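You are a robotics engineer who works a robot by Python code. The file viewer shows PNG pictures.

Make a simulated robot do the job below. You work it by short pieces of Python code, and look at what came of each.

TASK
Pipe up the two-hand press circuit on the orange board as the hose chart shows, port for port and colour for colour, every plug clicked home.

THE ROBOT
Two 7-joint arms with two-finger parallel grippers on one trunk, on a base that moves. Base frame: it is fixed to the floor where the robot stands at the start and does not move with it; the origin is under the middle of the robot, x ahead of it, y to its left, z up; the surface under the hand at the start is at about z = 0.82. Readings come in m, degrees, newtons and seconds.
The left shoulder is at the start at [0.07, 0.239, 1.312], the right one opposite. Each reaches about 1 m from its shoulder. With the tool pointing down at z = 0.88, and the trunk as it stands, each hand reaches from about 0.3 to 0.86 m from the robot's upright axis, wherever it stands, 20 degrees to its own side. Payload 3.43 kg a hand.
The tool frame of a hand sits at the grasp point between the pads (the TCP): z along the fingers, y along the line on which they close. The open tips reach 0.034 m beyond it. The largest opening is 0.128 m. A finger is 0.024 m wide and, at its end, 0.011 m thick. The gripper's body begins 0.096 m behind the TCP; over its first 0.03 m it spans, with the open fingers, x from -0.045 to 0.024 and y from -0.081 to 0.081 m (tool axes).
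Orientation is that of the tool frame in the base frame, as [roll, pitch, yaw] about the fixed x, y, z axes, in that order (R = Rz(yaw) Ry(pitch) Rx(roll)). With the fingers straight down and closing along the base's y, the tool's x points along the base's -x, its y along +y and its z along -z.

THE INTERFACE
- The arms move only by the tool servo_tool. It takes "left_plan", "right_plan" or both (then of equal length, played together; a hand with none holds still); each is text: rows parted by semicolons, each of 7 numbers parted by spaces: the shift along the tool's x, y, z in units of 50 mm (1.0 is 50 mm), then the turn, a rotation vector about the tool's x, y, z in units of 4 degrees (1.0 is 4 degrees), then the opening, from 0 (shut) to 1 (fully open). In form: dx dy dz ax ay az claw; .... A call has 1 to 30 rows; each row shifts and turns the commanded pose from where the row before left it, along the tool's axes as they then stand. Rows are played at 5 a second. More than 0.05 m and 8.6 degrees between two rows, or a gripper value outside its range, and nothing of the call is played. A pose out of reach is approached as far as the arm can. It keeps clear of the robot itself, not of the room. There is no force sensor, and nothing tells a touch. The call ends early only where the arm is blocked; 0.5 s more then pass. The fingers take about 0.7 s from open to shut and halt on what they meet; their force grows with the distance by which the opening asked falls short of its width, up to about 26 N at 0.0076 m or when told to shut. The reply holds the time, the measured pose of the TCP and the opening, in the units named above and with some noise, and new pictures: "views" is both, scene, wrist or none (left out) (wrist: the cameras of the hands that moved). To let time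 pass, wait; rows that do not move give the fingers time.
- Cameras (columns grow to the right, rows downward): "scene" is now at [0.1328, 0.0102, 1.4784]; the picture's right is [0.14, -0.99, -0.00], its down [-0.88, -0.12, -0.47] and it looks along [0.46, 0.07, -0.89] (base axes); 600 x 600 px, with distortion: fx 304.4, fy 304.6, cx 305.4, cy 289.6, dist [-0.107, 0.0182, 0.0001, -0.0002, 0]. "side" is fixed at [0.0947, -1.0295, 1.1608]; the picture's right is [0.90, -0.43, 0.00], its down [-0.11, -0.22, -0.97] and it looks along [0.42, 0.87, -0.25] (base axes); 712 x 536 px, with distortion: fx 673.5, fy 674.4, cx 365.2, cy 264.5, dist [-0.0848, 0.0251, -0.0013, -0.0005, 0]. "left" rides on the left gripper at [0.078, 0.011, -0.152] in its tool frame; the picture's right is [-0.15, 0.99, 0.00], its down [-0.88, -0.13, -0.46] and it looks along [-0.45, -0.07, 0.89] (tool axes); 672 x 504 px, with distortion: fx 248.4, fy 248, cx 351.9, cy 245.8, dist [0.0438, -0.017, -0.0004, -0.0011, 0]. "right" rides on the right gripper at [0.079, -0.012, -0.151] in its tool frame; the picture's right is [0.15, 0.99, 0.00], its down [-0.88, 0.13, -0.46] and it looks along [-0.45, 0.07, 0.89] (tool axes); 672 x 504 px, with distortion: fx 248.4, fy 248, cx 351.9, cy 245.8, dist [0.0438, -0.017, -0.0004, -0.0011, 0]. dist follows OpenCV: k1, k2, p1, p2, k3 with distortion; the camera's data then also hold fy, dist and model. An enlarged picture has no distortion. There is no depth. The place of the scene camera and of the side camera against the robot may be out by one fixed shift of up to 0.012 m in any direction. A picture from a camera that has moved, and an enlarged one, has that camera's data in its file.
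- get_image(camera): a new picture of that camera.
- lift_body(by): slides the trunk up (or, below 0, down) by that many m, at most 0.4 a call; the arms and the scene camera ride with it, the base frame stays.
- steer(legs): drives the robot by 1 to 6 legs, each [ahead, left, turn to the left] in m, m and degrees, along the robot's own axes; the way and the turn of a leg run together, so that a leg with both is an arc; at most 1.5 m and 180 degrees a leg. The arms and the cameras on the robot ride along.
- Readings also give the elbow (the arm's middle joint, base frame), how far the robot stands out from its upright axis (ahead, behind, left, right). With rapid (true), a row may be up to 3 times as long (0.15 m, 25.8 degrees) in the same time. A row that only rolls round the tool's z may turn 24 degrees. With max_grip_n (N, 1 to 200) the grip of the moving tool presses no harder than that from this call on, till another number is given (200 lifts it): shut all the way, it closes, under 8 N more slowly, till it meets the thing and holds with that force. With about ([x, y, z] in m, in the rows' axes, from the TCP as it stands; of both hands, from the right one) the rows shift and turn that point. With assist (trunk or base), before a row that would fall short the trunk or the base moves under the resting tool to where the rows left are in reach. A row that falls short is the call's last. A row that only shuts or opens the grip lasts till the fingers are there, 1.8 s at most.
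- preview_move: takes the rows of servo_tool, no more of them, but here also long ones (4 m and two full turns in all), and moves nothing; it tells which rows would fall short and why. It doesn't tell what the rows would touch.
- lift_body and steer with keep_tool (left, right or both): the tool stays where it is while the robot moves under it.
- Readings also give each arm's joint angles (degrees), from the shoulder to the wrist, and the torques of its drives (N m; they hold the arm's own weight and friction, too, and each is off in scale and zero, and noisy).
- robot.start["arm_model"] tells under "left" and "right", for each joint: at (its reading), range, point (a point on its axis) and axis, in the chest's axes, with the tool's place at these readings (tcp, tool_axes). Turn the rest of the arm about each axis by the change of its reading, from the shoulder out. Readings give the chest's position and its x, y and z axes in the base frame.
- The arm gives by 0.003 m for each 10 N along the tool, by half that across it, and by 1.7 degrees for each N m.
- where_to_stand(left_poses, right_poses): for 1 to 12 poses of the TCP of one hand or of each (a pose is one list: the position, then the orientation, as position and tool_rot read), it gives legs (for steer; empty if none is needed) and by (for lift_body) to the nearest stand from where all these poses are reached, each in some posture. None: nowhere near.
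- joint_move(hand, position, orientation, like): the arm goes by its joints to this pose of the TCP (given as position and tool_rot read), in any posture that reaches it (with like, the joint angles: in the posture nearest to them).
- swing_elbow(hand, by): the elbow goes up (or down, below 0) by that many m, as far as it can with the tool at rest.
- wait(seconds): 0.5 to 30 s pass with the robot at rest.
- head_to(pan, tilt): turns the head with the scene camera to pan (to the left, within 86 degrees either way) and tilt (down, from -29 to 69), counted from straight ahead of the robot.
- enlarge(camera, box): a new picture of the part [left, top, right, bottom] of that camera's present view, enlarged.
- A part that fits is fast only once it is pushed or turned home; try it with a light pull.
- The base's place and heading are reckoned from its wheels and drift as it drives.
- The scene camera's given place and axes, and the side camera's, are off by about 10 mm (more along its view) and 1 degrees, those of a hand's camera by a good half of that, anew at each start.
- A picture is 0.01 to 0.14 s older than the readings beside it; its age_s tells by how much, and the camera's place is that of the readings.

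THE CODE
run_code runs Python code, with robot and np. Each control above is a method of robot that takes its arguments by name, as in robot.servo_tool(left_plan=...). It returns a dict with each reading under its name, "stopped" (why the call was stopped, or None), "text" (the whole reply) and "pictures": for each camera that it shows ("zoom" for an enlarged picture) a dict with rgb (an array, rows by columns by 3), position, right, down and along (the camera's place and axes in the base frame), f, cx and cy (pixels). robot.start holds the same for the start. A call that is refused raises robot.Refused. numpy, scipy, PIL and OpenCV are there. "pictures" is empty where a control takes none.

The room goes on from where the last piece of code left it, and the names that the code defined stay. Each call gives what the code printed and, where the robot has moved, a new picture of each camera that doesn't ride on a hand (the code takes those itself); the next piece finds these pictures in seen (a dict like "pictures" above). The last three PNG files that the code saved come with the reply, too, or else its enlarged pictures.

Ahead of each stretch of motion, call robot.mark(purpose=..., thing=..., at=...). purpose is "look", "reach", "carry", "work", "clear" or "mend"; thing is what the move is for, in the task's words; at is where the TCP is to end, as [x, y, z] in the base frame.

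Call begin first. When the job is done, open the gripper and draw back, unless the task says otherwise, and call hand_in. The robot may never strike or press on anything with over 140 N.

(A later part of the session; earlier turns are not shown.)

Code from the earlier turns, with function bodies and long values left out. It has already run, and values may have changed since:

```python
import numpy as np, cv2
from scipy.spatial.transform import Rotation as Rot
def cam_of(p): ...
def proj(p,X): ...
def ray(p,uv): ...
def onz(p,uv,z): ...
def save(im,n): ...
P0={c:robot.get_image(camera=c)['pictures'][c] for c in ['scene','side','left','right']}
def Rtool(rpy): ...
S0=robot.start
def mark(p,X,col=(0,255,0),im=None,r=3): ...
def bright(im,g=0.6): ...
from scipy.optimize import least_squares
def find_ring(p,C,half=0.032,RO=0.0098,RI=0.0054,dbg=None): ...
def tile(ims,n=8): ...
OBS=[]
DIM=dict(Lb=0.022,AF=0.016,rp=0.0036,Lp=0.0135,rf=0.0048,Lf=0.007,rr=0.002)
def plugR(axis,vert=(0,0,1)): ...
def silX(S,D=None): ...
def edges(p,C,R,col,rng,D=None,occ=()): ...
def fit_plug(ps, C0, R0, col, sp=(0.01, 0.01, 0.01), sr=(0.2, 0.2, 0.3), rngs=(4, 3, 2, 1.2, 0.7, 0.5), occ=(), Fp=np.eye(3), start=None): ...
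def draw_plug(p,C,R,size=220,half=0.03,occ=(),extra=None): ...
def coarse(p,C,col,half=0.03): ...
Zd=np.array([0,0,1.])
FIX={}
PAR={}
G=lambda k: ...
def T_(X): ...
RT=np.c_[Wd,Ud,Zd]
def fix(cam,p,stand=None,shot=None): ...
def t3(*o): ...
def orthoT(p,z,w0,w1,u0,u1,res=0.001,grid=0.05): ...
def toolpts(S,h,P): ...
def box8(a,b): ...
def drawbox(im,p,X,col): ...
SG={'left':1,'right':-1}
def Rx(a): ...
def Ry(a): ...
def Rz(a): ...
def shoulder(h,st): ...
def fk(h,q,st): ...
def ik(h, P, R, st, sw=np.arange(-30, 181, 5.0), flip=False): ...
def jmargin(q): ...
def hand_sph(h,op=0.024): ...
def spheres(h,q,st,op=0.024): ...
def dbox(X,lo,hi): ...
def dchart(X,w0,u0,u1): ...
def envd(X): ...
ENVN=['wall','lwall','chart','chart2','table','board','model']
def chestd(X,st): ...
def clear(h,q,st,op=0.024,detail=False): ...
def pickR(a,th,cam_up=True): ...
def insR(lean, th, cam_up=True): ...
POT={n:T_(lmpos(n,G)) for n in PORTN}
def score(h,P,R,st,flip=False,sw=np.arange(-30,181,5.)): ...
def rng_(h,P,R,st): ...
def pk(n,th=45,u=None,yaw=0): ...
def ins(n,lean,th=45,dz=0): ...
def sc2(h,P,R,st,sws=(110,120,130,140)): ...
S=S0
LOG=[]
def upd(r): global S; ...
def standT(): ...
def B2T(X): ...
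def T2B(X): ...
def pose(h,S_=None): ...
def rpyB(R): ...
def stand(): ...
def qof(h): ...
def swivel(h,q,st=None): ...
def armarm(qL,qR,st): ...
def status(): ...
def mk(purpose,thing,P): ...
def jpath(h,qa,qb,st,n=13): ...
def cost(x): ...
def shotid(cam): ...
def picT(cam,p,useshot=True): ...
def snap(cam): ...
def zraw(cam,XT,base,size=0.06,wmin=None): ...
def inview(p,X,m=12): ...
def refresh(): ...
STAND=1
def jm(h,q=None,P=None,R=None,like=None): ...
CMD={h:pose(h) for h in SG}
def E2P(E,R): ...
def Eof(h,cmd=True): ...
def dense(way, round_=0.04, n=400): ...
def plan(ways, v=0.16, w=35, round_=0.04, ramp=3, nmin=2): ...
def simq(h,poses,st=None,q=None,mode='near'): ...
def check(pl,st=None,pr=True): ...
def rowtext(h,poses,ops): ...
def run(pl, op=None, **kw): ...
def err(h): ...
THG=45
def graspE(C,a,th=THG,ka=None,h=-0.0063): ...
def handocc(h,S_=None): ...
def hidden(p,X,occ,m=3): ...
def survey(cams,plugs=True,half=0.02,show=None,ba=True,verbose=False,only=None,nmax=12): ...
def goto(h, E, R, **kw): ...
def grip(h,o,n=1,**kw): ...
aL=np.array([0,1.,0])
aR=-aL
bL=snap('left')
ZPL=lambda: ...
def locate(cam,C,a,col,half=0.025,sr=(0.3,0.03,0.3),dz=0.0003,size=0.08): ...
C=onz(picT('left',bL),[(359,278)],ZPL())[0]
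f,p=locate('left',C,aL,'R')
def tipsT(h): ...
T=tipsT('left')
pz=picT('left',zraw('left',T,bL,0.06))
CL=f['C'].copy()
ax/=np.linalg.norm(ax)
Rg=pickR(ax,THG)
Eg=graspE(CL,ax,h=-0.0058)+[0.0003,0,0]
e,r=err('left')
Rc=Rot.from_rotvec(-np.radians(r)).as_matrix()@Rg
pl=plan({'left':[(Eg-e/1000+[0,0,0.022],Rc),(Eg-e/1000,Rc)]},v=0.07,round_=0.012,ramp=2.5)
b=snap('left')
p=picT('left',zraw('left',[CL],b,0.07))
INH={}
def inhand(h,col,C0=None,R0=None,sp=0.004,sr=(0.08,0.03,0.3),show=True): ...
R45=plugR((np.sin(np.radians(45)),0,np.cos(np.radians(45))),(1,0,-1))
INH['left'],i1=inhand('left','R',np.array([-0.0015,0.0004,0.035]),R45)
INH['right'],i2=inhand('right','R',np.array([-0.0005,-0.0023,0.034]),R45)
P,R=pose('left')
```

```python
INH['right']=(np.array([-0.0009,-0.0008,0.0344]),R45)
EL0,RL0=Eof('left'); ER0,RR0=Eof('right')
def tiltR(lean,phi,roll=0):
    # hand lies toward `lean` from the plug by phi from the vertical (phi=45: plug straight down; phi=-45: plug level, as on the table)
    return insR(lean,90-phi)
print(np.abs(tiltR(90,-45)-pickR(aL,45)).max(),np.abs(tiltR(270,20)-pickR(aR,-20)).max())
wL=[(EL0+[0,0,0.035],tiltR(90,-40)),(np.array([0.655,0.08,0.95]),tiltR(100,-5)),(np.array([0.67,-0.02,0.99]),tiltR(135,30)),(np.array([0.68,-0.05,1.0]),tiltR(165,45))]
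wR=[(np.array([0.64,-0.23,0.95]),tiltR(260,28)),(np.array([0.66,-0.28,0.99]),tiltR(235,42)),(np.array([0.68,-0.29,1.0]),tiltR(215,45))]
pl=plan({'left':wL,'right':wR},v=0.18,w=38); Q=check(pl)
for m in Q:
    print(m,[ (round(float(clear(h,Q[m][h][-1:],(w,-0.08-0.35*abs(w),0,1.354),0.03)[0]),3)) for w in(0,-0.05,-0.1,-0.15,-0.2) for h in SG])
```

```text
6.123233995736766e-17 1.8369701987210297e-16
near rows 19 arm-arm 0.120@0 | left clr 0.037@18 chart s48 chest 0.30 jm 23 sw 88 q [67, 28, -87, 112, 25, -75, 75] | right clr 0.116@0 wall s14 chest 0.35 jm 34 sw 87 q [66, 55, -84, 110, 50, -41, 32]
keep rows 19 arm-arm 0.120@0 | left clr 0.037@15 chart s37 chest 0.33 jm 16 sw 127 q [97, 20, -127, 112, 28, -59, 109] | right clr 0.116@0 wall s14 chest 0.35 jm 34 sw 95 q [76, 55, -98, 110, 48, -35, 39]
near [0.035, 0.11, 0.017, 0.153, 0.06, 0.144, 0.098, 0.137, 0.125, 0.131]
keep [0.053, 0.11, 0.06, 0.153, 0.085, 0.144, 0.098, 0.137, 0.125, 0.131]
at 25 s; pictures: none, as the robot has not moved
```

```python
wL=[(EL0+[0,0,0.035],tiltR(90,-40)),(np.array([0.655,0.06,0.95]),tiltR(100,-5)),(np.array([0.67,-0.06,1.0]),tiltR(135,30)),(np.array([0.68,-0.10,1.01]),tiltR(170,45))]
wR=[(np.array([0.64,-0.24,0.95]),tiltR(260,28)),(np.array([0.66,-0.31,1.0]),tiltR(235,42)),(np.array([0.68,-0.33,1.01]),tiltR(212,45))]
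pl=plan({'left':wL,'right':wR},v=0.18,w=38); Q=check(pl)
for m in Q:
    print(m,[ (round(float(clear(h,Q[m][h][-1:],(w,-0.08-0.35*abs(w),0,1.354),0.03)[0]),3)) for w in(0,-0.025,-0.05,-0.1,-0.15,-0.2) for h in SG])
mk('carry','red hose',pl['left'][-1][0])
run(pl); status(); print(err('left'),err('right'))
```

```text
near rows 20 arm-arm 0.121@0 | left clr 0.037@19 chart s48 chest 0.30 jm 23 sw 89 q [69, 20, -89, 108, 25, -82, 81] | right clr 0.110@5 chart2 s37 chest 0.37 jm 33 sw 87 q [67, 59, -83, 111, 52, -40, 31]
keep rows 20 arm-arm 0.121@0 | left clr 0.039@0 chart s54 chest 0.29 jm 18 sw 127 q [96, 12, -123, 108, 35, -65, 112] | right clr 0.110@5 chart2 s37 chest 0.37 jm 33 sw 95 q [78, 59, -99, 111, 50, -35, 39]
near [0.036, 0.111, 0.039, 0.136, 0.017, 0.137, 0.05, 0.141, 0.094, 0.137, 0.135, 0.132]
keep [0.108, 0.111, 0.092, 0.136, 0.087, 0.137, 0.102, 0.141, 0.149, 0.137, 0.183, 0.132]
t 29.9 stand [-0.007 -0.081 -0.414  1.353]
left E [ 0.6809 -0.1005  1.0096] z [ 0.692 -0.118 -0.712] x [-0.701  0.125 -0.702] op 0.0145 q [ 70.  20. -90. 109.  26. -83.  83.] sw 90 clr 0.044 chart 0.291
right E [ 0.6777 -0.3313  1.0087] z [ 0.599  0.375 -0.707] x [-0.6   -0.374 -0.707] op 0.015 q [ 68.  60. -85. 112.  50. -40.  34.] sw 87 clr 0.128 wall 0.356
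(array([ 0.86, -0.49, -0.41]), array([0.28, 0.36, 0.1 ])) (array([-2.3 , -1.3 , -1.34]), array([ 0.06,  0.04, -0.04]))
at 30 s; pictures: scene, side
```

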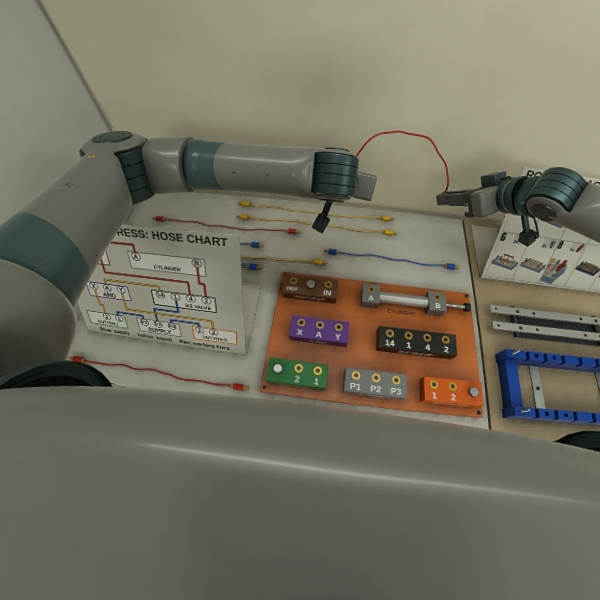

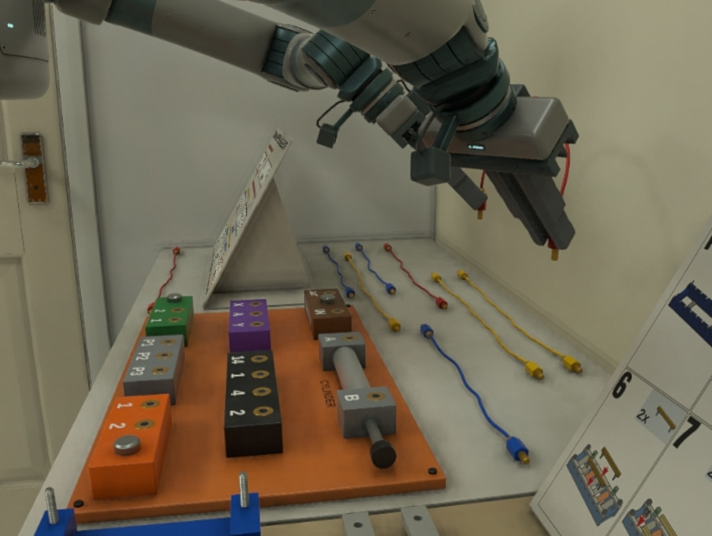

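```python
print(B2T(S['left_elbow']),fk('left',qof('left'),stand())['E'])
st=stand()
for s in np.linspace(0,1,9):
    st2=(st[0]-0.2*s,st[1]-0.06*s,0,st[3]); C,r=spheres('left',qof('left')[None],st2); D=envd(C)[0]-r[:,None]; i=np.unravel_index(D.argmin(),D.shape)
    print(round(s,2),D.min().round(3),ENVN[i[1]],i[0],C[0,i[0]].round(3))
```

```text
[0.4562 0.27   1.216 ] [[0.4559 0.2703 1.2153]]
0.0 0.044 chart 48 [0.445 0.274 1.192]
0.12 0.035 chart 46 [0.46  0.17  1.204]
0.25 0.017 chart 46 [0.435 0.162 1.204]
0.38 0.039 chart 47 [0.409 0.195 1.204]
0.5 0.059 chart 47 [0.384 0.187 1.204]
0.62 0.08 chart 47 [0.359 0.18  1.204]
0.75 0.102 chart 47 [0.334 0.172 1.204]
0.88 0.124 chart 47 [0.309 0.165 1.204]
1.0 0.142 board 0 [ 0.464 -0.169  1.021]
at 30 s; pictures: none, as the robot has not moved
```

```python
def dseg(P,a,b):
    a=np.array(a);b=np.array(b); t=np.clip(((P-a)@(b-a))/((b-a)@(b-a)),0,1); return np.linalg.norm(P-a-t[...,None]*(b-a),axis=-1)
def dchart(X,w0,u0,u1):
    e=np.array([0.153,0,0.265]); L=np.linalg.norm(e); e/=L; n=np.array([e[2],0,-e[0]]); Y=X-np.array([w0,0,0.82])
    d=dbox(np.stack([Y@e,Y[...,1],Y@n],-1),(0,u0,-0.002),(L,u1,0.004)); P=Y[...,[0,2]]; m=np.array([0.957,0,0.29])
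    a=np.where((Y@n>0)&((Y-np.array([0.187,0,0]))@m<0),0,np.minimum(dseg(P,(0,0),(0.1226,0.2125)),dseg(P,(0.187,0),(0.1226,0.2125))))
    for ur in(u0+0.082,u1-0.082): d=np.minimum(d,np.hypot(a,np.abs(Y[...,1]-ur)))
    return d
def drive(w,u,yaw,keep=None):
    global STAND
    st=stand(); dy=yaw-st[2]; d=Rz(st[2]+dy/2).T@np.array([w-st[0],u-st[1],0])
    off={}
    for h in SG:
        P,R=pose(h); off[h]=(R.T@(CMD[h][0]-P),R.T@CMD[h][1])
    r=upd(robot.steer(legs=[[float(d[0]),float(d[1]),float(dy)]],**({'keep_tool':keep} if keep else {})))
    PAR[('stand',STAND+1)]=PAR[('stand',STAND)].copy(); STAND+=1
    for h in SG:
        P,R=pose(h); CMD[h]=(P+R@off[h][0],R@off[h][1])
    return r
def sweep(st2,n=9):
    st=np.array(stand()); out=[]
    for h in SG:
        c=[clear(h,qof(h)[None],st+(np.array(st2)-st)*s,0.03,True) for s in np.linspace(0,1,n)]; k=int(np.argmin([x[0] for x in c])); out.append('%s %.3f %s s%d @%d'%(h,c[k][0],c[k][1],c[k][2],k))
    print('sweep',out)
sweep((-0.2,-0.13,0,1.353))
mk('carry','red hose',POT['OUT']+[-0.02,-0.15,0.17])
drive(-0.2,-0.13,0); survey(['scene'],plugs=False,nmax=8); status()
```

```text
sweep ['left 0.044 chart s48 @0', 'right 0.128 wall s0 @0']
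scene 8 of 8 L1 CB R1 OUT CA P2 V1 X | mean offset mm [-0.2  0.9  0. ] sd [0.1 0.  0. ]
t 32.4 stand [-0.198 -0.131  0.401  1.355]
left E [ 0.4893 -0.1466  1.0091] z [ 0.694 -0.115 -0.711] x [-0.7    0.121 -0.703] op 0.0145 q [ 70.  20. -90. 109.  26. -83.  83.] sw 90 clr 0.139 chart 0.291
right E [ 0.4885 -0.3783  1.008 ] z [ 0.599  0.375 -0.707] x [-0.598 -0.377 -0.707] op 0.015 q [ 68.  60. -85. 112.  50. -40.  34.] sw 87 clr 0.142 model 0.357
at 33 s; pictures: scene, side, 356_zoom.png, 357_zoom.png, 358_zoom.png
```

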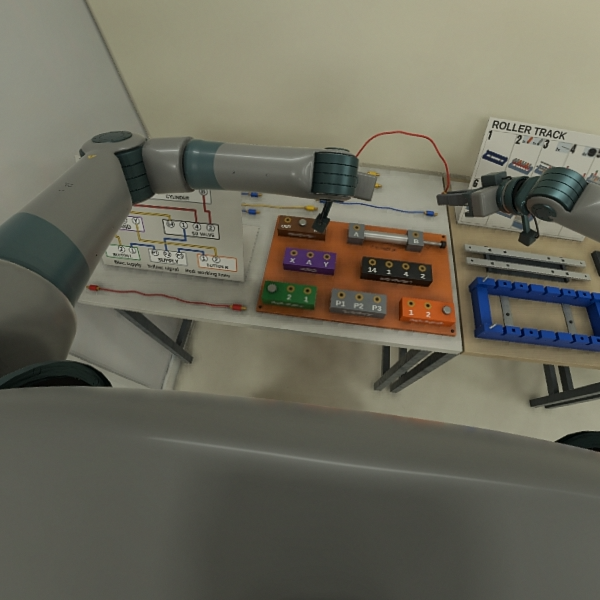

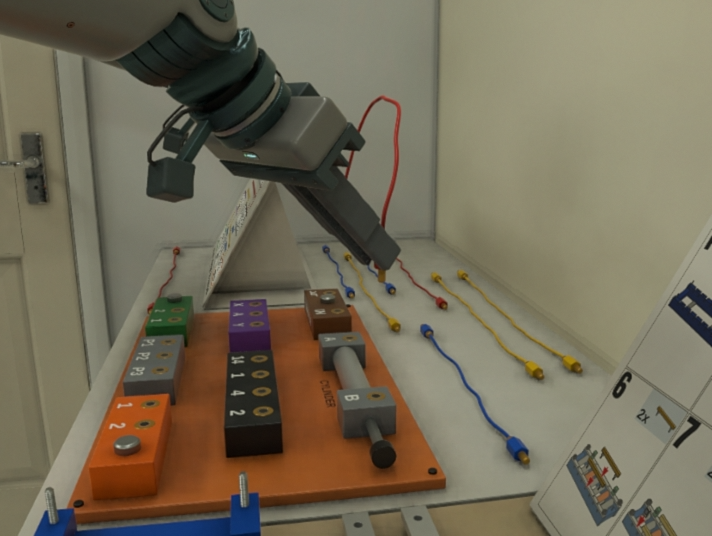

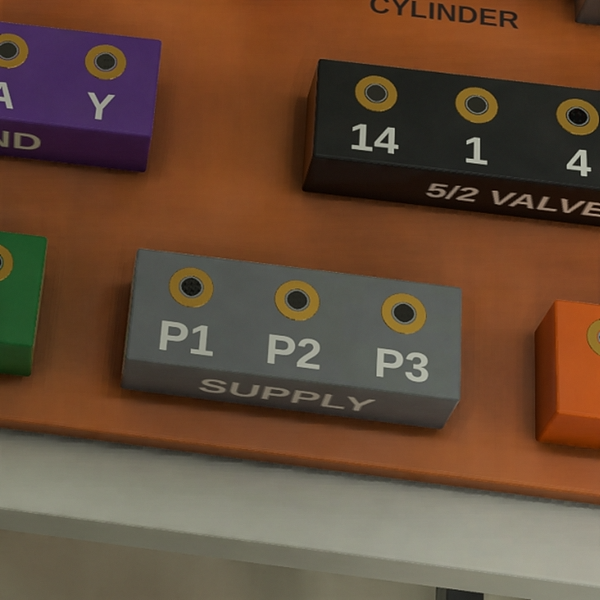

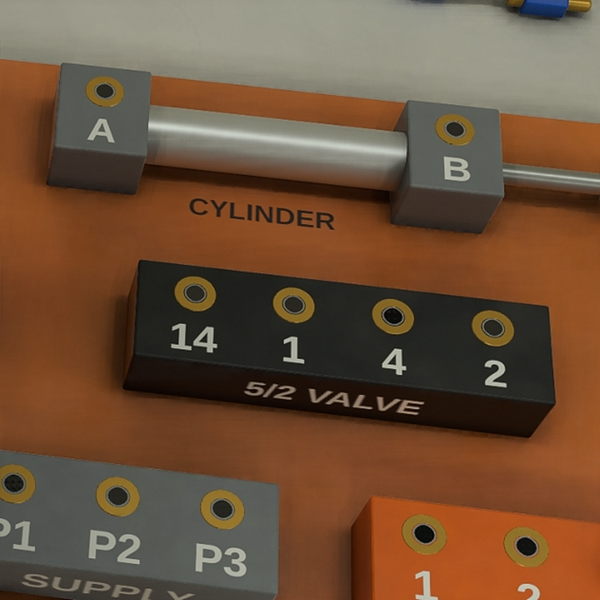

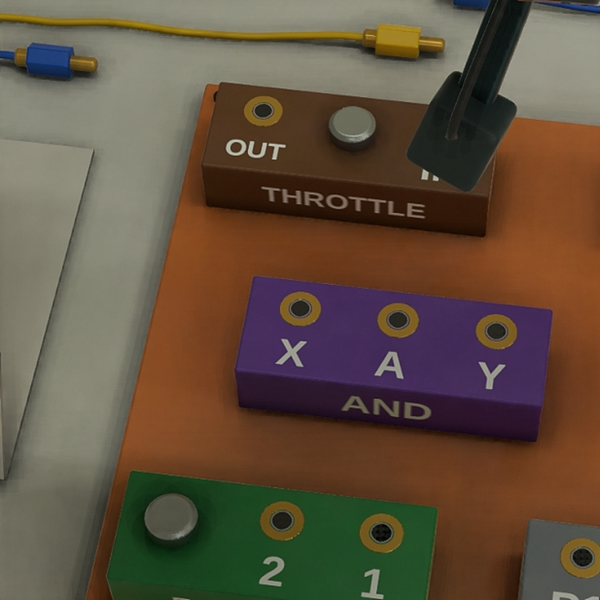

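```python
survey(['left','right'],nmax=7,verbose=True)
TIP=DIM['Lb']/2+DIM['Lp']
def plugpose(h):
    P,R=pose(h); c,r=INH[h]; return P+R@c,R@r
def target(h,port,lean,dz):
    # (E,R) that puts the plug's tip dz above the port, axis straight down
    c,r=INH[h]; R=tiltR(lean,45); ax=R@r[:,2]; v=np.cross(ax,-Zd); R=Rot.from_rotvec(v).as_matrix()@R
    tip=c+r[:,2]*TIP; X=(POT[port] if isinstance(port,str) else np.array(port))+[0,0,dz]
    return X-R@tip+R[:,2]*0.034,R
def comp(h,ER):
    e,r=err(h); return ER[0]-e/1000,Rot.from_rotvec(-np.radians(r)).as_matrix()@ER[1]
b=snap('side'); C,Rp=plugpose('right'); ps=picT('side',zraw('side',[C],b,0.06)); pr=picT('right',zraw('right',[C],snap('right'),0.055))
f=fit_plug([ps,pr],C,Rp,'R',sp=(0.004,)*3,sr=(0.05,0.05,0.2),occ=handocc('right')[:0]); P,R=pose('right'); print(R.T@(f['C']-P),R.T@f['R'][:,2],f['n'],f['rms'])
save(tile([draw_plug(p,f['C'],f['R'],450,0.03) for p in(ps,pr)],2),'z1')
LL,LR=188,212
wL=[target('left','OUT',180,0.07),comp('left',target('left','OUT',LL,0.010))]
wR=[target('right','CA',LR,0.07),comp('right',target('right','CA',LR,0.010))]
pl=plan({'left':wL,'right':wR},round_=0.06); Q=check(pl)
```

```text
left 7 of 7 IN V2 Y3L Y3R B3R R3R CA | mean offset mm [ 1.1 -1.8 -0. ] sd [0.9 1.2 0. ]
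right 5 of 7 V4 Y2R B3R CA CB | mean offset mm [-0.2 -0.1 -0. ] sd [0.2 0.2 0. ]
('cam', 'scene') [ -3.1   4.3 -14.1  -1.9  -6.9  -2.7] +- [0.9 1.  0.7 1.4 1.3 1.2]
zport [863.8] +- [0.4]
('cam', 'side') [ 3.8  7.1 15.5 -4.4 -0.1 -3.3] +- [1.3 0.8 1.3 0.7 1.2 1. ]
('cam', 'right') [ -0.8   8.8   5.5 -15.   -1.6   5. ] +- [0.3 0.3 0.4 1.  0.9 1.1]
('cam', 'left') [-1.5  2.6 -7.4  3.9  4.2 -1.5] +- [0.4 0.4 0.5 1.3 1.2 1. ]
zplug [826.6] +- [0.5]
('stand', 1) [-1.6 -1.3 -2.8] +- [0.5 0.5 0.9]
('stand', 2) [-0.9 -1.9 -1.7] +- [0.7 0.6 1.3]
cost 71.21948203482991 n 223 median mm 0.08 worst [('left', 'tip_left_1', None, np.float64(0.8)), ('left', 'tip_left_2', None, np.float64(0.8)), ('left', 'tip_left_3', None, np.float64(0.8)), ('side', 'tip_left_2', ('side', 0), np.float64(0.7)), ('side', 'tip_left_1', ('side', 0), np.float64(0.7)), ('side', 'tip_right_1', ('side', 0), np.float64(0.7))]
[-0.0031 -0.0003  0.0348] [0.7279 0.0083 0.6856] 179 0.09110147406554736
near rows 10 arm-arm 0.104@9 | left clr 0.031@8 chart s22 chest 0.29 jm 32 sw 90 q [58, 30, -90, 106, 13, -80, 93] | right clr 0.087@9 board s37 chest 0.32 jm 32 sw 84 q [55, 35, -83, 103, 26, -49, 51]
keep rows 10 arm-arm 0.104@9 | left clr 0.031@8 chart s22 chest 0.29 jm 32 sw 90 q [58, 30, -90, 106, 13, -80, 93] | right clr 0.087@9 board s37 chest 0.32 jm 32 sw 87 q [57, 35, -87, 103, 25, -48, 54]
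at 33 s; pictures: z1.png
```

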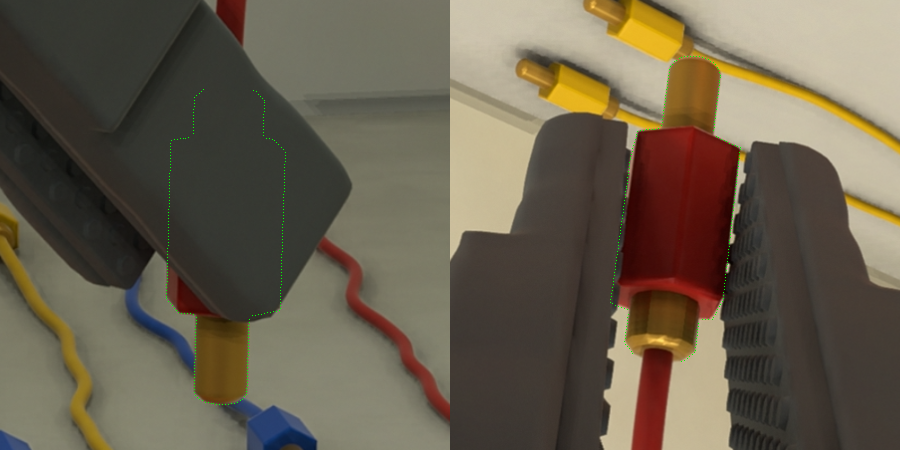

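```python
r=robot.get_image(camera='right'); print(r.keys()); print(r['text'])
MOUNT={}
for h in SG:
    R_,c_,_,_=cam_of(P0[h]); Rt=Rtool(S0[h+'_tool_rot']); MOUNT[h]=(Rt.T@(c_-S0[h+'_position']),R_@Rt); print(h,MOUNT[h])
    for k in range(2):
        p=snap(h); R_,c_,_,_=cam_of(p); Rt=Rtool(S[h+'_tool_rot']); print(Rt.T@(c_-S[h+'_position']),np.degrees(Rot.from_matrix(MOUNT[h][1].T@R_@Rt).as_rotvec()))
# earlier shots
seen_=set()
for o in OBS:
    if o['cam'] in SG and o['shot'] and o['shot'] not in seen_ and o['shot'][1]>0:
        seen_.add(o['shot']); h=o['cam']; L=LOG[o['shot'][1]-1]; Rt=Rtool(L[h+'_tool_rot'])
        print(o['shot'],((Rt.T@(o['c']-L[h+'_position'])-MOUNT[h][0])*1000).round(2),np.degrees(Rot.from_matrix(MOUNT[h][1].T@o['R']@Rt).as_rotvec()).round(2),(PAR[('shot',o['shot'])]*1000).round(1))
```

```text
dict_keys(['stopped', 'text', 'taken', 'pictures'])
taken
left (array([ 0.0775,  0.0112, -0.1536]), array([[-0.1441,  0.9896, -0.0006],
       [-0.8797, -0.1284, -0.4579],
       [-0.4532, -0.0655,  0.889 ]]))
[ 0.0765  0.0116 -0.1541] [-0.2046 -0.07   -0.1467]
[ 0.0765  0.0116 -0.1541] [-0.2046 -0.07   -0.1467]
right (array([ 0.0793, -0.0113, -0.1511]), array([[ 0.1455,  0.9894,  0.0005],
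       [-0.8805,  0.1298, -0.4559],
       [-0.4512,  0.0659,  0.89  ]]))
[ 0.078  -0.0117 -0.1517] [ 0.0335 -0.0381 -0.0458]
[ 0.078  -0.0117 -0.1517] [ 0.0335 -0.0381 -0.0458]
('left', 2) [-2.06  0.28  1.76] [-0.02 -0.22 -0.05] [-0.   0.6 -0.8  0.6  0.5 -0.2]
('right', 2) [-2.03 -1.08 -1.55] [0.1  0.   0.02] [-0.1 -0.1  0.1 -0.3  0.4  0.8]
('left', 5) [1.38 2.17 1.36] [-0.09 -0.18 -0.16] [-0.   0.2  0.1  1.3 -0.3  1.3]
('right', 5) [ 0.9  -3.41  1.14] [ 0.14 -0.14 -0.03] [ 0.4  0.7 -0.3  1.4 -0.8 -0.5]
('right', 6) [ 1.22 -1.56 -0.9 ] [-0.01  0.08  0.03] [-0.2 -0.1  0.3 -0.1  0.2 -0.7]
('left', 9) [-0.36  0.67  1.82] [-0.03 -0.17 -0.22] [ 0.1  0.1  0.   1.1 -0.3  0.9]
('left', 13) [-1.07  0.42 -0.48] [-0.2  -0.07 -0.15] [ 0.2 -0.4  0.2 -1.3 -0.7 -0.9]
('right', 13) [-1.24 -0.37 -0.6 ] [ 0.03 -0.04 -0.05] [-0.1 -0.  -0.1  0.2 -0.3 -0.3]
at 33 s; pictures: none, as the robot has not moved
```

```python
MOUNT['left']=(np.array([0.0777,0.0112,-0.1523]),MOUNT['left'][1]@Rot.from_rotvec(np.radians([0.1,0.12,0.13])).as_matrix().T)
MOUNT['right']=(np.array([0.0791,-0.0118,-0.1511]),MOUNT['right'][1])
_snap={}
def snap(cam):
    k=shotid(cam)
    if k not in _snap:
        for o in [o for o in _snap if o[1]<len(LOG)-2]: del _snap[o]
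        _snap[k]=robot.get_image(camera=cam)['pictures'][cam]
    return _snap[k]
def toolB(h,p):
    R_,c_,_,_=cam_of(p); R=R_.T@MOUNT[h][1]; return c_-R@MOUNT[h][0],R
def pose(h,S_=None):
    A,b=standT(); P,R=toolB(h,snap(h)); return A@P+b,A@R
for h in SG:
    p=snap(h); Rt=Rtool(S[h+'_tool_rot']); P,R=toolB(h,p); print(h,(P-S[h+'_position'])*1000,np.degrees(Rot.from_matrix(R@Rt.T).as_rotvec()))
    P,R=toolB(h,P0[h]); o=S0[h+'_opening']/2+0.00075
    for i,(sy,sx) in enumerate([(-1,-1),(-1,1),(1,-1),(1,1)]): FIX['tip_%s_%d'%(h,i)]=P+R@np.array([sx*0.012,sy*o,0.034])
survey([],verbose=True)
INH['left'],i1=inhand('left','R'); INH['right'],i2=inhand('right','R')
C,Rp=plugpose('right'); ps=picT('side',zraw('side',[C],snap('side'),0.06)); pr=picT('right',zraw('right',[C],snap('right'),0.055),False)
f=fit_plug([ps,pr],C,Rp,'R',sp=(0.004,)*3,sr=(0.05,0.05,0.2)); P,R=pose('right'); print(R.T@(f['C']-P),R.T@f['R'][:,2],f['n'],f['rms'])
save(tile([i1,i2],2),'z1'); print(err('left'),err('right'))
```

```text
left [-0.2893  0.2572  2.3115] [-0.0778 -0.0184 -0.0856]
right [0.2701 0.2103 1.0772] [ 0.0428  0.0526 -0.0087]
('cam', 'scene') [ -3.4   3.9 -14.3  -1.8  -7.   -3.5] +- [0.9 1.  0.7 1.4 1.3 1.2]
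zport [864.2] +- [0.4]
('cam', 'side') [ 2.7  6.8 16.2 -4.7 -0.9 -3.4] +- [1.3 0.8 1.3 0.7 1.2 1. ]
('cam', 'right') [ -0.5   8.8   5.2 -15.1  -1.5   4.3] +- [0.3 0.3 0.4 1.  0.9 1.1]
('cam', 'left') [-1.2  3.2 -7.5  3.5  4.5 -2.1] +- [0.4 0.4 0.5 1.3 1.2 1. ]
zplug [826.9] +- [0.5]
('stand', 1) [-1.6 -0.9 -2.6] +- [0.5 0.5 0.9]
('stand', 2) [-0.9 -1.6 -1.8] +- [0.7 0.6 1.3]
cost 69.04268443477764 n 223 median mm 0.08 worst [('side', 'tip_left_2', ('side', 0), np.float64(0.8)), ('scene', 'tip_left_1', ('scene', 0), np.float64(0.8)), ('scene', 'tip_left_3', ('scene', 0), np.float64(0.8)), ('right', 'tip_right_3', None, np.float64(0.7)), ('scene', 'tip_left_2', ('scene', 0), np.float64(0.7)), ('scene', 'tip_right_3', ('scene', 0), np.float64(0.7))]
left in hand [-2.31 -0.29 36.67] axis [0.7243 0.0155 0.6893] pitch 46.4 tip [15.12  0.09 53.26] n 135 rms 0.068
right in hand [-2.33  0.09 36.38] axis [0.7347 0.006  0.6783] pitch 47.3 tip [15.35  0.23 52.7 ] n 130 rms 0.094
[-0.002 -0.     0.035] [0.7224 0.0074 0.6914] 173 0.09983892576496746
(array([ 0.53, -0.38,  1.93]), array([0.21, 0.32, 0.01])) (array([-2.12, -1.03, -0.28]), array([ 0.09,  0.1 , -0.05]))
at 33 s; pictures: z1.png
```

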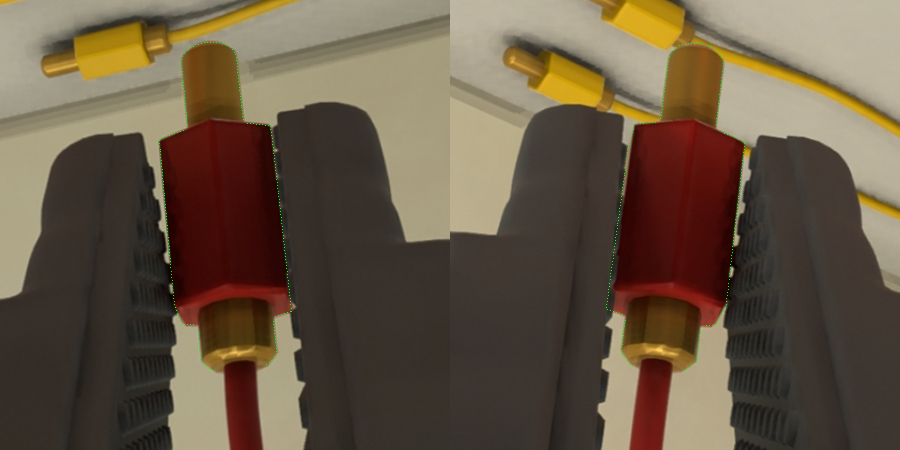

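```python
def Rin(p): return plugR((np.sin(np.radians(p)),0,np.cos(np.radians(p))),(1,0,-1))
INH['left']=(np.array([-0.0017,-0.0002,0.0354]),Rin(45.5)); INH['right']=(np.array([-0.002,0,0.035]),Rin(46))
wL=[target('left','OUT',180,0.07),comp('left',target('left','OUT',LL,0.009))]
wR=[target('right','CA',LR,0.07),comp('right',target('right','CA',LR,0.009))]
pl=plan({'left':wL,'right':wR},round_=0.06,ramp=4); Q=check(pl)
mk('carry','red hose to throttle OUT and cylinder A',pl['left'][-1][0])
run(pl); status(); print(err('left'),err('right'))
def look(h,port,cams,size=0.07):
    X=POT[port]+[0,0,0.012]; out={}
    for cam in cams:
        if not inview(picT(cam,snap(cam)),X,5): continue
        out[cam]=picT(cam,zraw(cam,[X],snap(cam),size),False)
    return out
VL=look('left','OUT',['left','right','side','scene']); VR=look('right','CA',['right','left','side','scene'])
def ringpts(X,r=0.0092): return np.array([X+[r*np.cos(t),r*np.sin(t),0] for t in np.linspace(0,6.28,24)])
ims=[]
for h,V,port in(('left',VL,'OUT'),('right',VR,'CA')):
    C,Rp=plugpose(h); ims+=[draw_plug(p,C,Rp,340,0.04,extra=ringpts(POT[port])) for p in V.values()]+[np.zeros((340,340,3),np.uint8)]*(4-len(V))
save(tile(ims,4),'z1')
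```

```text
near rows 11 arm-arm 0.105@10 | left clr 0.032@8 chart s22 chest 0.29 jm 32 sw 90 q [57, 30, -90, 105, 12, -81, 93] | right clr 0.081@10 board s37 chest 0.31 jm 32 sw 84 q [54, 36, -83, 103, 24, -49, 52]
keep rows 11 arm-arm 0.105@10 | left clr 0.032@8 chart s22 chest 0.29 jm 32 sw 90 q [57, 30, -90, 105, 12, -81, 93] | right clr 0.081@10 board s37 chest 0.32 jm 32 sw 87 q [57, 36, -87, 103, 23, -47, 55]
t 35.3 stand [-0.197 -0.131  0.448  1.354]
left E [0.4875 0.0093 0.8963] z [ 0.705  0.103 -0.702] x [-0.696 -0.095 -0.712] op 0.0145 q [ 59.  31. -92. 107.  13. -82.  94.] sw 92 clr 0.03 chart 0.293
right E [ 0.4884 -0.1912  0.8963] z [ 0.609  0.386 -0.693] x [-0.587 -0.367 -0.721] op 0.015 q [ 54.  36. -83. 104.  23. -49.  52.] sw 84 clr 0.083 board 0.31
(array([0.96, 2.84, 1.16]), array([0.46, 0.46, 0.07])) (array([-1.15, -1.01, -0.47]), array([0.3 , 0.06, 0.15]))
at 35 s; pictures: scene, side, z1.png
```

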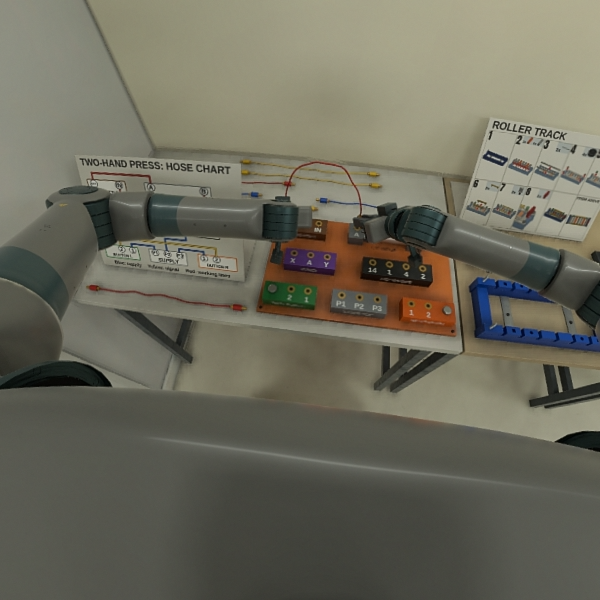

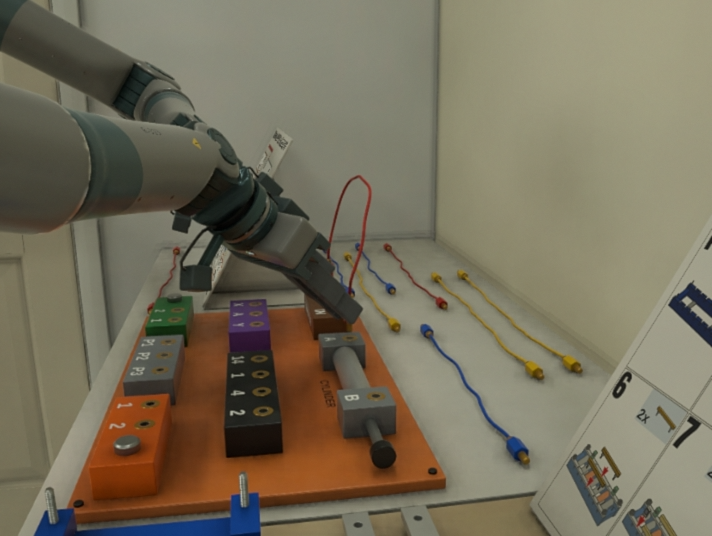

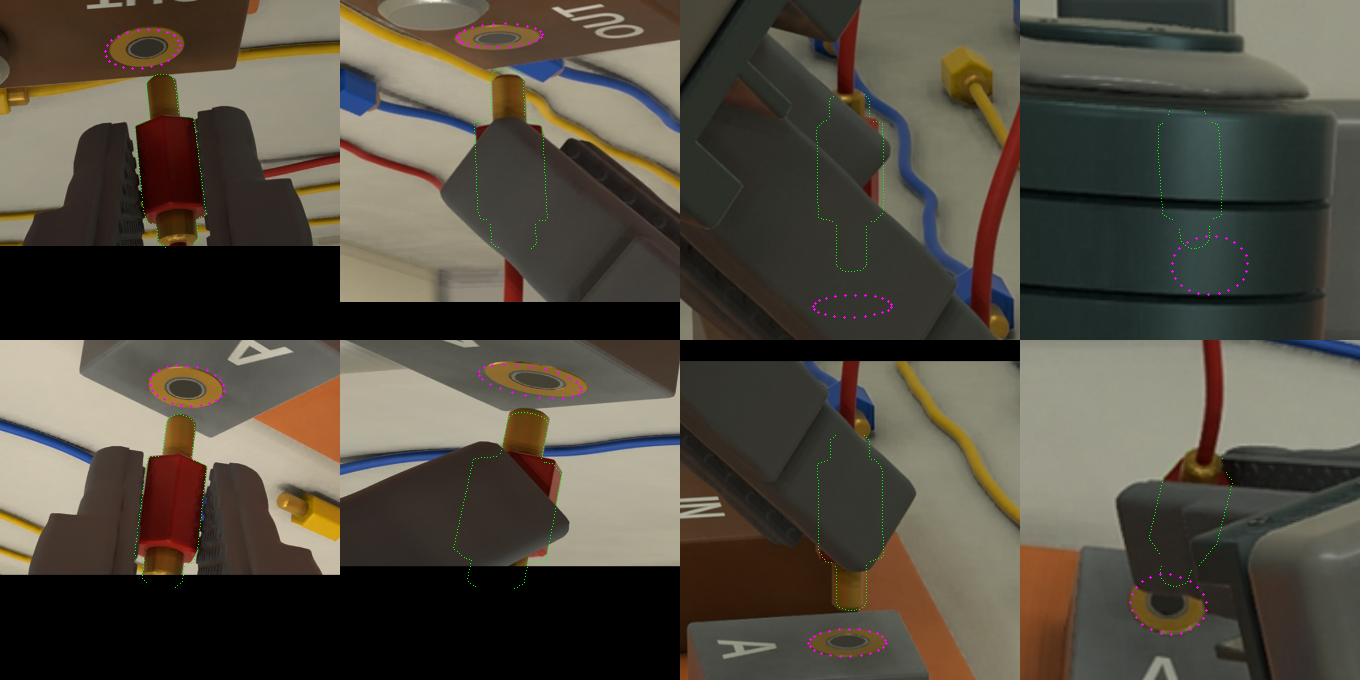

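```python
def rotcam(p,uv,X):
    c,v=ray(p,uv); v=v[0]; w=X-c; w/=np.linalg.norm(w); Rr=Rot.from_rotvec(np.cross(v,w)).as_matrix(); q=dict(p)
    for k in('right','down','along'): q[k]=Rr@p[k]
    return q
def align(h,port,col,V=None,cams=None,update=True):
    oth='right' if h=='left' else 'left'; X=POT[port]; C,Rp=plugpose(h); occ=handocc(h)[:2]
    if V is None:
        cams=cams or [h,oth,'side']; V={}
        for cam in cams:
            b=picT(cam,snap(cam))
            if inview(b,X,8) and inview(b,C,8) and (cam!=oth or not hidden(b,X,handocc(oth),0)): V[cam]=picT(cam,zraw(cam,[X+[0,0,0.016]],snap(cam),0.065),False)
    ps={};txt=[]
    for cam,p in V.items():
        f=find_ring(p,X,half=0.022,RO=0.0092,RI=0.0053)
        if f and f['n']>=40 and abs(f['r']-0.0094)<0.0008 and f['rms']<0.0005 and f['score']>0.45:
            ps[cam]=rotcam(p,f['uv'],X); txt.append('%s(%.1f,%.1f)'%(cam,*((f['X']-X)[:2]*1000)))
        else: txt.append(cam+' no ring')
    if h not in ps: ps[h]=V[h]
    # own camera: whole outline; others: fingers hide the body
    x=np.zeros(6); pose_=lambda x:(C+x[:3],Rp@Rot.from_rotvec(x[3:]).as_matrix())
    for rng in(2.5,1.5,1.0,0.6,0.45):
        C1,R1=pose_(x); E={c:edges(p,C1,R1,col,rng,occ=() if c==h else occ) for c,p in ps.items()}; XL={c:silX(e[0]) for c,e in E.items()}
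        def fun(x):
            C1,R1=pose_(x); r=np.concatenate([np.zeros(0)]+[((proj(ps[c],C1+XL[c]@R1.T)-q)*S_[:,4:6]).sum(1)/ppm/max(0.15,rng/6)*(0.7 if c==h else 1) for c,(S_,q,ppm) in E.items() if len(S_)])
            return np.r_[np.sign(r)*np.sqrt(np.log1p(r*r)),x[:3]/0.0008,x[3:]/np.array([0.02,0.008,0.1])]
        x=least_squares(fun,x,x_scale=[1e-3]*3+[0.05]*3).x
    C1,R1=pose_(x); tip=C1+R1[:,2]*TIP; d=tip-X
    print(h,port,'tip-port mm',(d*1000).round(2),'axis',R1[:,2].round(3),'shift',(x[:3]*1000).round(1),{c:len(e[0]) for c,e in E.items()},' '.join(txt))
    ims=[draw_plug(p,C1,R1,330,0.04,occ=() if c==h else occ,extra=ringpts(X)) for c,p in ps.items()]
    return dict(d=d,ax=R1[:,2],ims=ims,C=C1,R=R1,ps=ps)
AL=align('left','OUT','R',VL); AR=align('right','CA','R',VR)
save(tile(AL['ims']+AR['ims'],3),'z1')
```

```text
left OUT tip-port mm [-1.02  2.45  9.43] axis [-0.008  0.016 -1.   ] shift [-1.3 -1.1  1.2] {'left': 128, 'right': 38} left(-0.8,1.0) right(1.1,1.0) side no ring scene no ring
right CA tip-port mm [-0.09 -0.04  8.79] axis [ 0.     0.008 -1.   ] shift [-1.1 -0.3 -0. ] {'right': 112, 'left': 60, 'side': 41, 'scene': 5} right(0.8,0.1) left(-1.0,2.2) side(0.1,0.1) scene(0.2,0.3)
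at 35 s; pictures: z1.png
```

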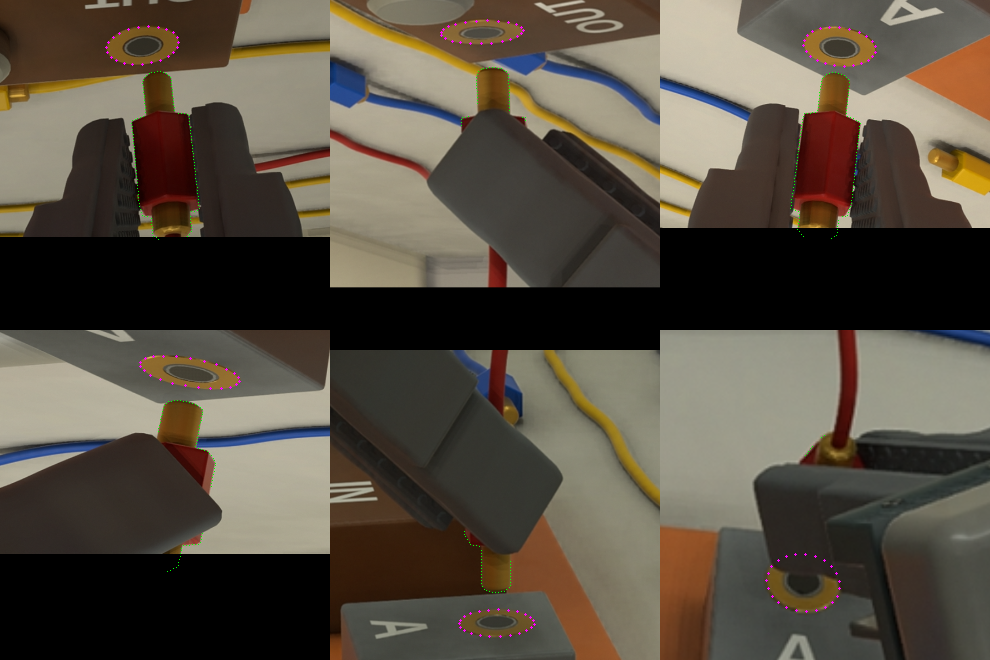

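```python
def shift(h,d,n,rot=None):
    P,R=CMD[h]; s=np.arange(1,n+1)/n; s=s*s*(3-2*s)*0.5+s*0.5
    if rot is None: return [(P+np.array(d)*t,R) for t in s]
    c,r=INH[h]; tip=c+r[:,2]*TIP; out=[]
    for t in s:
        R2=Rot.from_rotvec(np.array(rot)*t).as_matrix()@R; out.append((P+R@tip+np.array(d)*t-R2@tip,R2))
    return out
def tipnow(h):
    C,R=plugpose(h); return C+R[:,2]*TIP
OFF={'left':POT['OUT']+AL['d']-tipnow('left'),'right':POT['CA']+AR['d']-tipnow('right')}
mk('work','red hose plug into cylinder A',CMD['right'][0]-[0,0,0.022])
run({'right':shift('right',-AR['d']+[0,0,-0.004],4),'left':shift('left',-AL['d']+[0,0,0.004],4,rot=np.cross(AL['ax'],-Zd))})
for h,port in(('left','OUT'),('right','CA')): print(h,((tipnow(h)+OFF[h]-POT[port])*1000).round(2),err(h),S[h+'_joint torques'])
AL=align('left','OUT','R'); 
V=look('right','CA',['right','side'],0.05)
save(tile(AL['ims']+[cv2.resize(p['rgb'],(440,330)) for p in V.values()],4),'z1')
```

```text
left [-1.04 -0.14  2.74] (array([-0.04,  2.86, -0.09]), array([0.06, 0.55, 0.17])) [25.98, 3.54, 9.72, 4.57, -0.15, 0.1, 0.39]
right [ 1.19  1.67 -2.29] (array([0.04, 0.7 , 1.24]), array([0.21, 0.06, 0.05])) [16.45, 2.56, 11.92, 3.74, 0.37, 0.48, -0.05]
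left OUT tip-port mm [-0.99 -0.94  2.87] axis [-0.003 -0.01  -1.   ] shift [-1.2 -1.9  1.3] {'left': 120, 'right': 41} left(-1.3,1.7) right(3.0,4.3) side no ring
at 37 s; pictures: scene, side, z1.png
```

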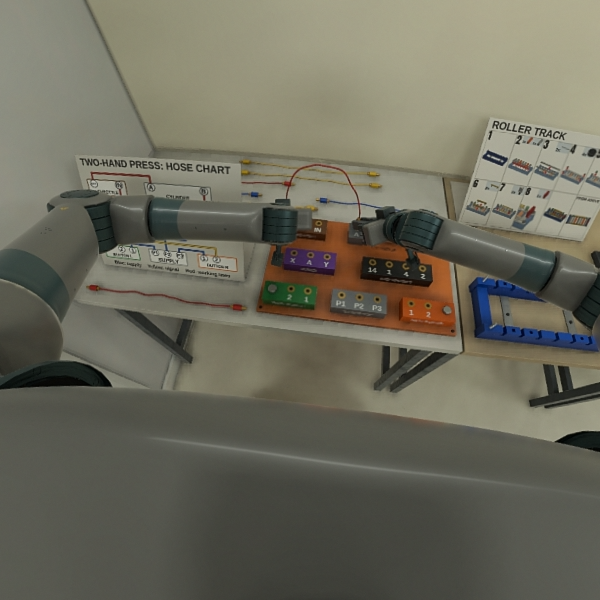

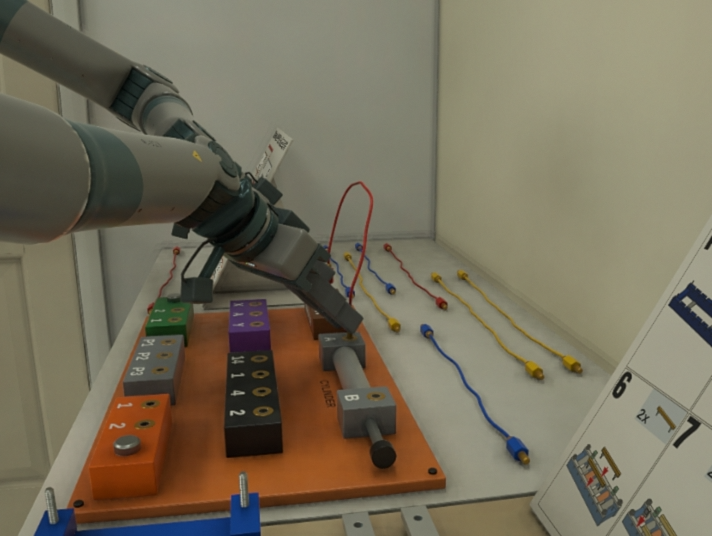

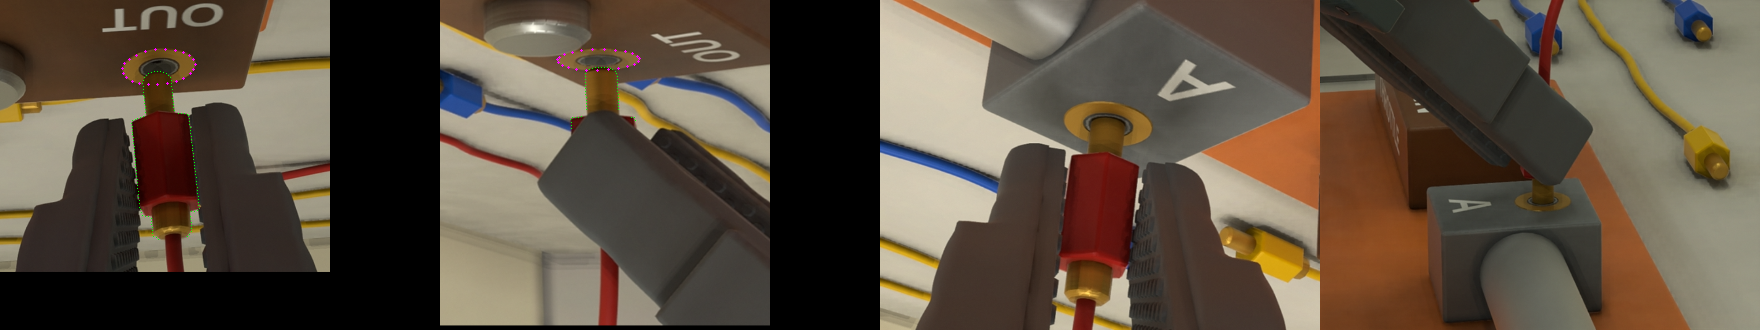

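```python
for h in SG:
    p=robot.get_image(camera=h)['pictures'][h]; P,R=toolB(h,p); P1,R1=toolB(h,snap(h))
    print(h,'new-old cam',(P-P1)*1000,'cam-reading (T)',RT.T@(P-S[h+'_position'])*1000,'reading-CMD',(B2T(S[h+'_position'])-CMD[h][0])*1000,'cam-CMD',(B2T(P)-CMD[h][0])*1000)
    k=(h,len(LOG)-1); P,R=toolB(h,_snap[k]); print('   previous shot cam-reading',RT.T@(P-LOG[-2][h+'_position'])*1000)
AR=align('right','CA','R')
save(tile(AR['ims'],4),'z1')
```

```text
left new-old cam [-0.0017  0.001  -0.0061] cam-reading (T) [0.731  3.3826 0.5406] reading-CMD [-0.5365 -0.6224 -0.4097] cam-CMD [0.2004 2.7589 0.1309]
   previous shot cam-reading [0.6847 1.4116 0.8373]
right new-old cam [0. 0. 0.] cam-reading (T) [2.282  0.6046 0.5333] reading-CMD [-2.2116  0.0017  0.6848] cam-CMD [0.0715 0.6022 1.2181]
   previous shot cam-reading [ 0.5941 -0.0089  0.0852]
right CA tip-port mm [ 0.05  0.2  -3.25] axis [-0.014 -0.005 -1.   ] shift [-1.9 -1.5 -1. ] {'right': 109, 'left': 50, 'side': 34} right(3.1,2.4) left(-0.6,2.7) side(0.1,0.1)
at 37 s; pictures: z1.png
```

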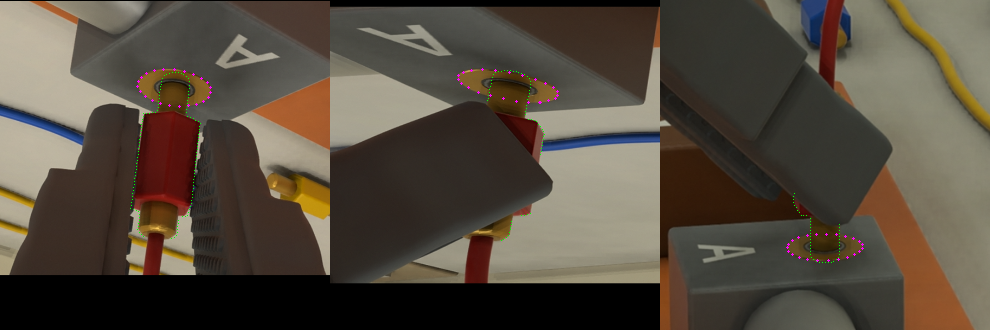

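```python
def force(h,tau0=None):
    # force on the plug (table frame) from the wrist and elbow torques, less the free-air values
    q=qof(h); st=stand(); F0_=fk(h,q,st); pt=lambda F:F['P'][0]+F['R'][0]@np.array([0.008,0,0.044]); J=[]
    for j in range(7):
        d=np.zeros(7); d[j]=0.01; J.append((pt(fk(h,q+d,st))-pt(F0_))/np.radians(0.01))
    J=np.array(J); dt=np.array(S[h+'_joint torques'])-TAU[h]; w=1/np.array([1.5,1.5,0.8,0.8,0.2,0.2,0.2])
    return -np.linalg.lstsq(J*w[:,None],dt*w,rcond=None)[0]
TAU={h:np.array(LOG[-2][h+'_joint torques']) for h in SG}; print(TAU,force('right'),force('left'))
run({'right':shift('right',[0,0,-0.012],5),'left':shift('left',[0.001,0.0007,-0.0075],5)})
for h in SG: print(h,err(h),S[h+'_joint torques'],force(h).round(1))
V=look('right','CA',['right','left','side'],0.045); V2=look('left','OUT',['left','right'],0.045)
save(tile([cv2.resize(bright(p['rgb'],0.8),(500,376)) for p in list(V.values())+list(V2.values())],3),'z1')
```

```text
{'left': array([26.64,  2.75,  9.18,  4.94, -0.08,  0.03,  0.05]), 'right': array([16.36,  2.28, 13.97,  2.95, -0.03,  0.43,  0.07])} [ 2.4083 -0.0694  0.4117] [-1.2544  0.066   0.8278]
left (array([0.39, 0.08, 0.89]), array([0.25, 0.42, 0.15])) [23.61, 1.41, 8.33, 4.04, 0.23, 0.33, 0.23] [-2.3  0.9  4.3]
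right (array([-0.68,  0.3 ,  6.9 ]), array([ 0.42, -0.56,  0.13])) [12.74, 1.6, 7.64, 2.28, 1.16, 0.07, 0.16] [ 0.7 -2.8  9.3]
at 38 s; pictures: scene, side, z1.png
```

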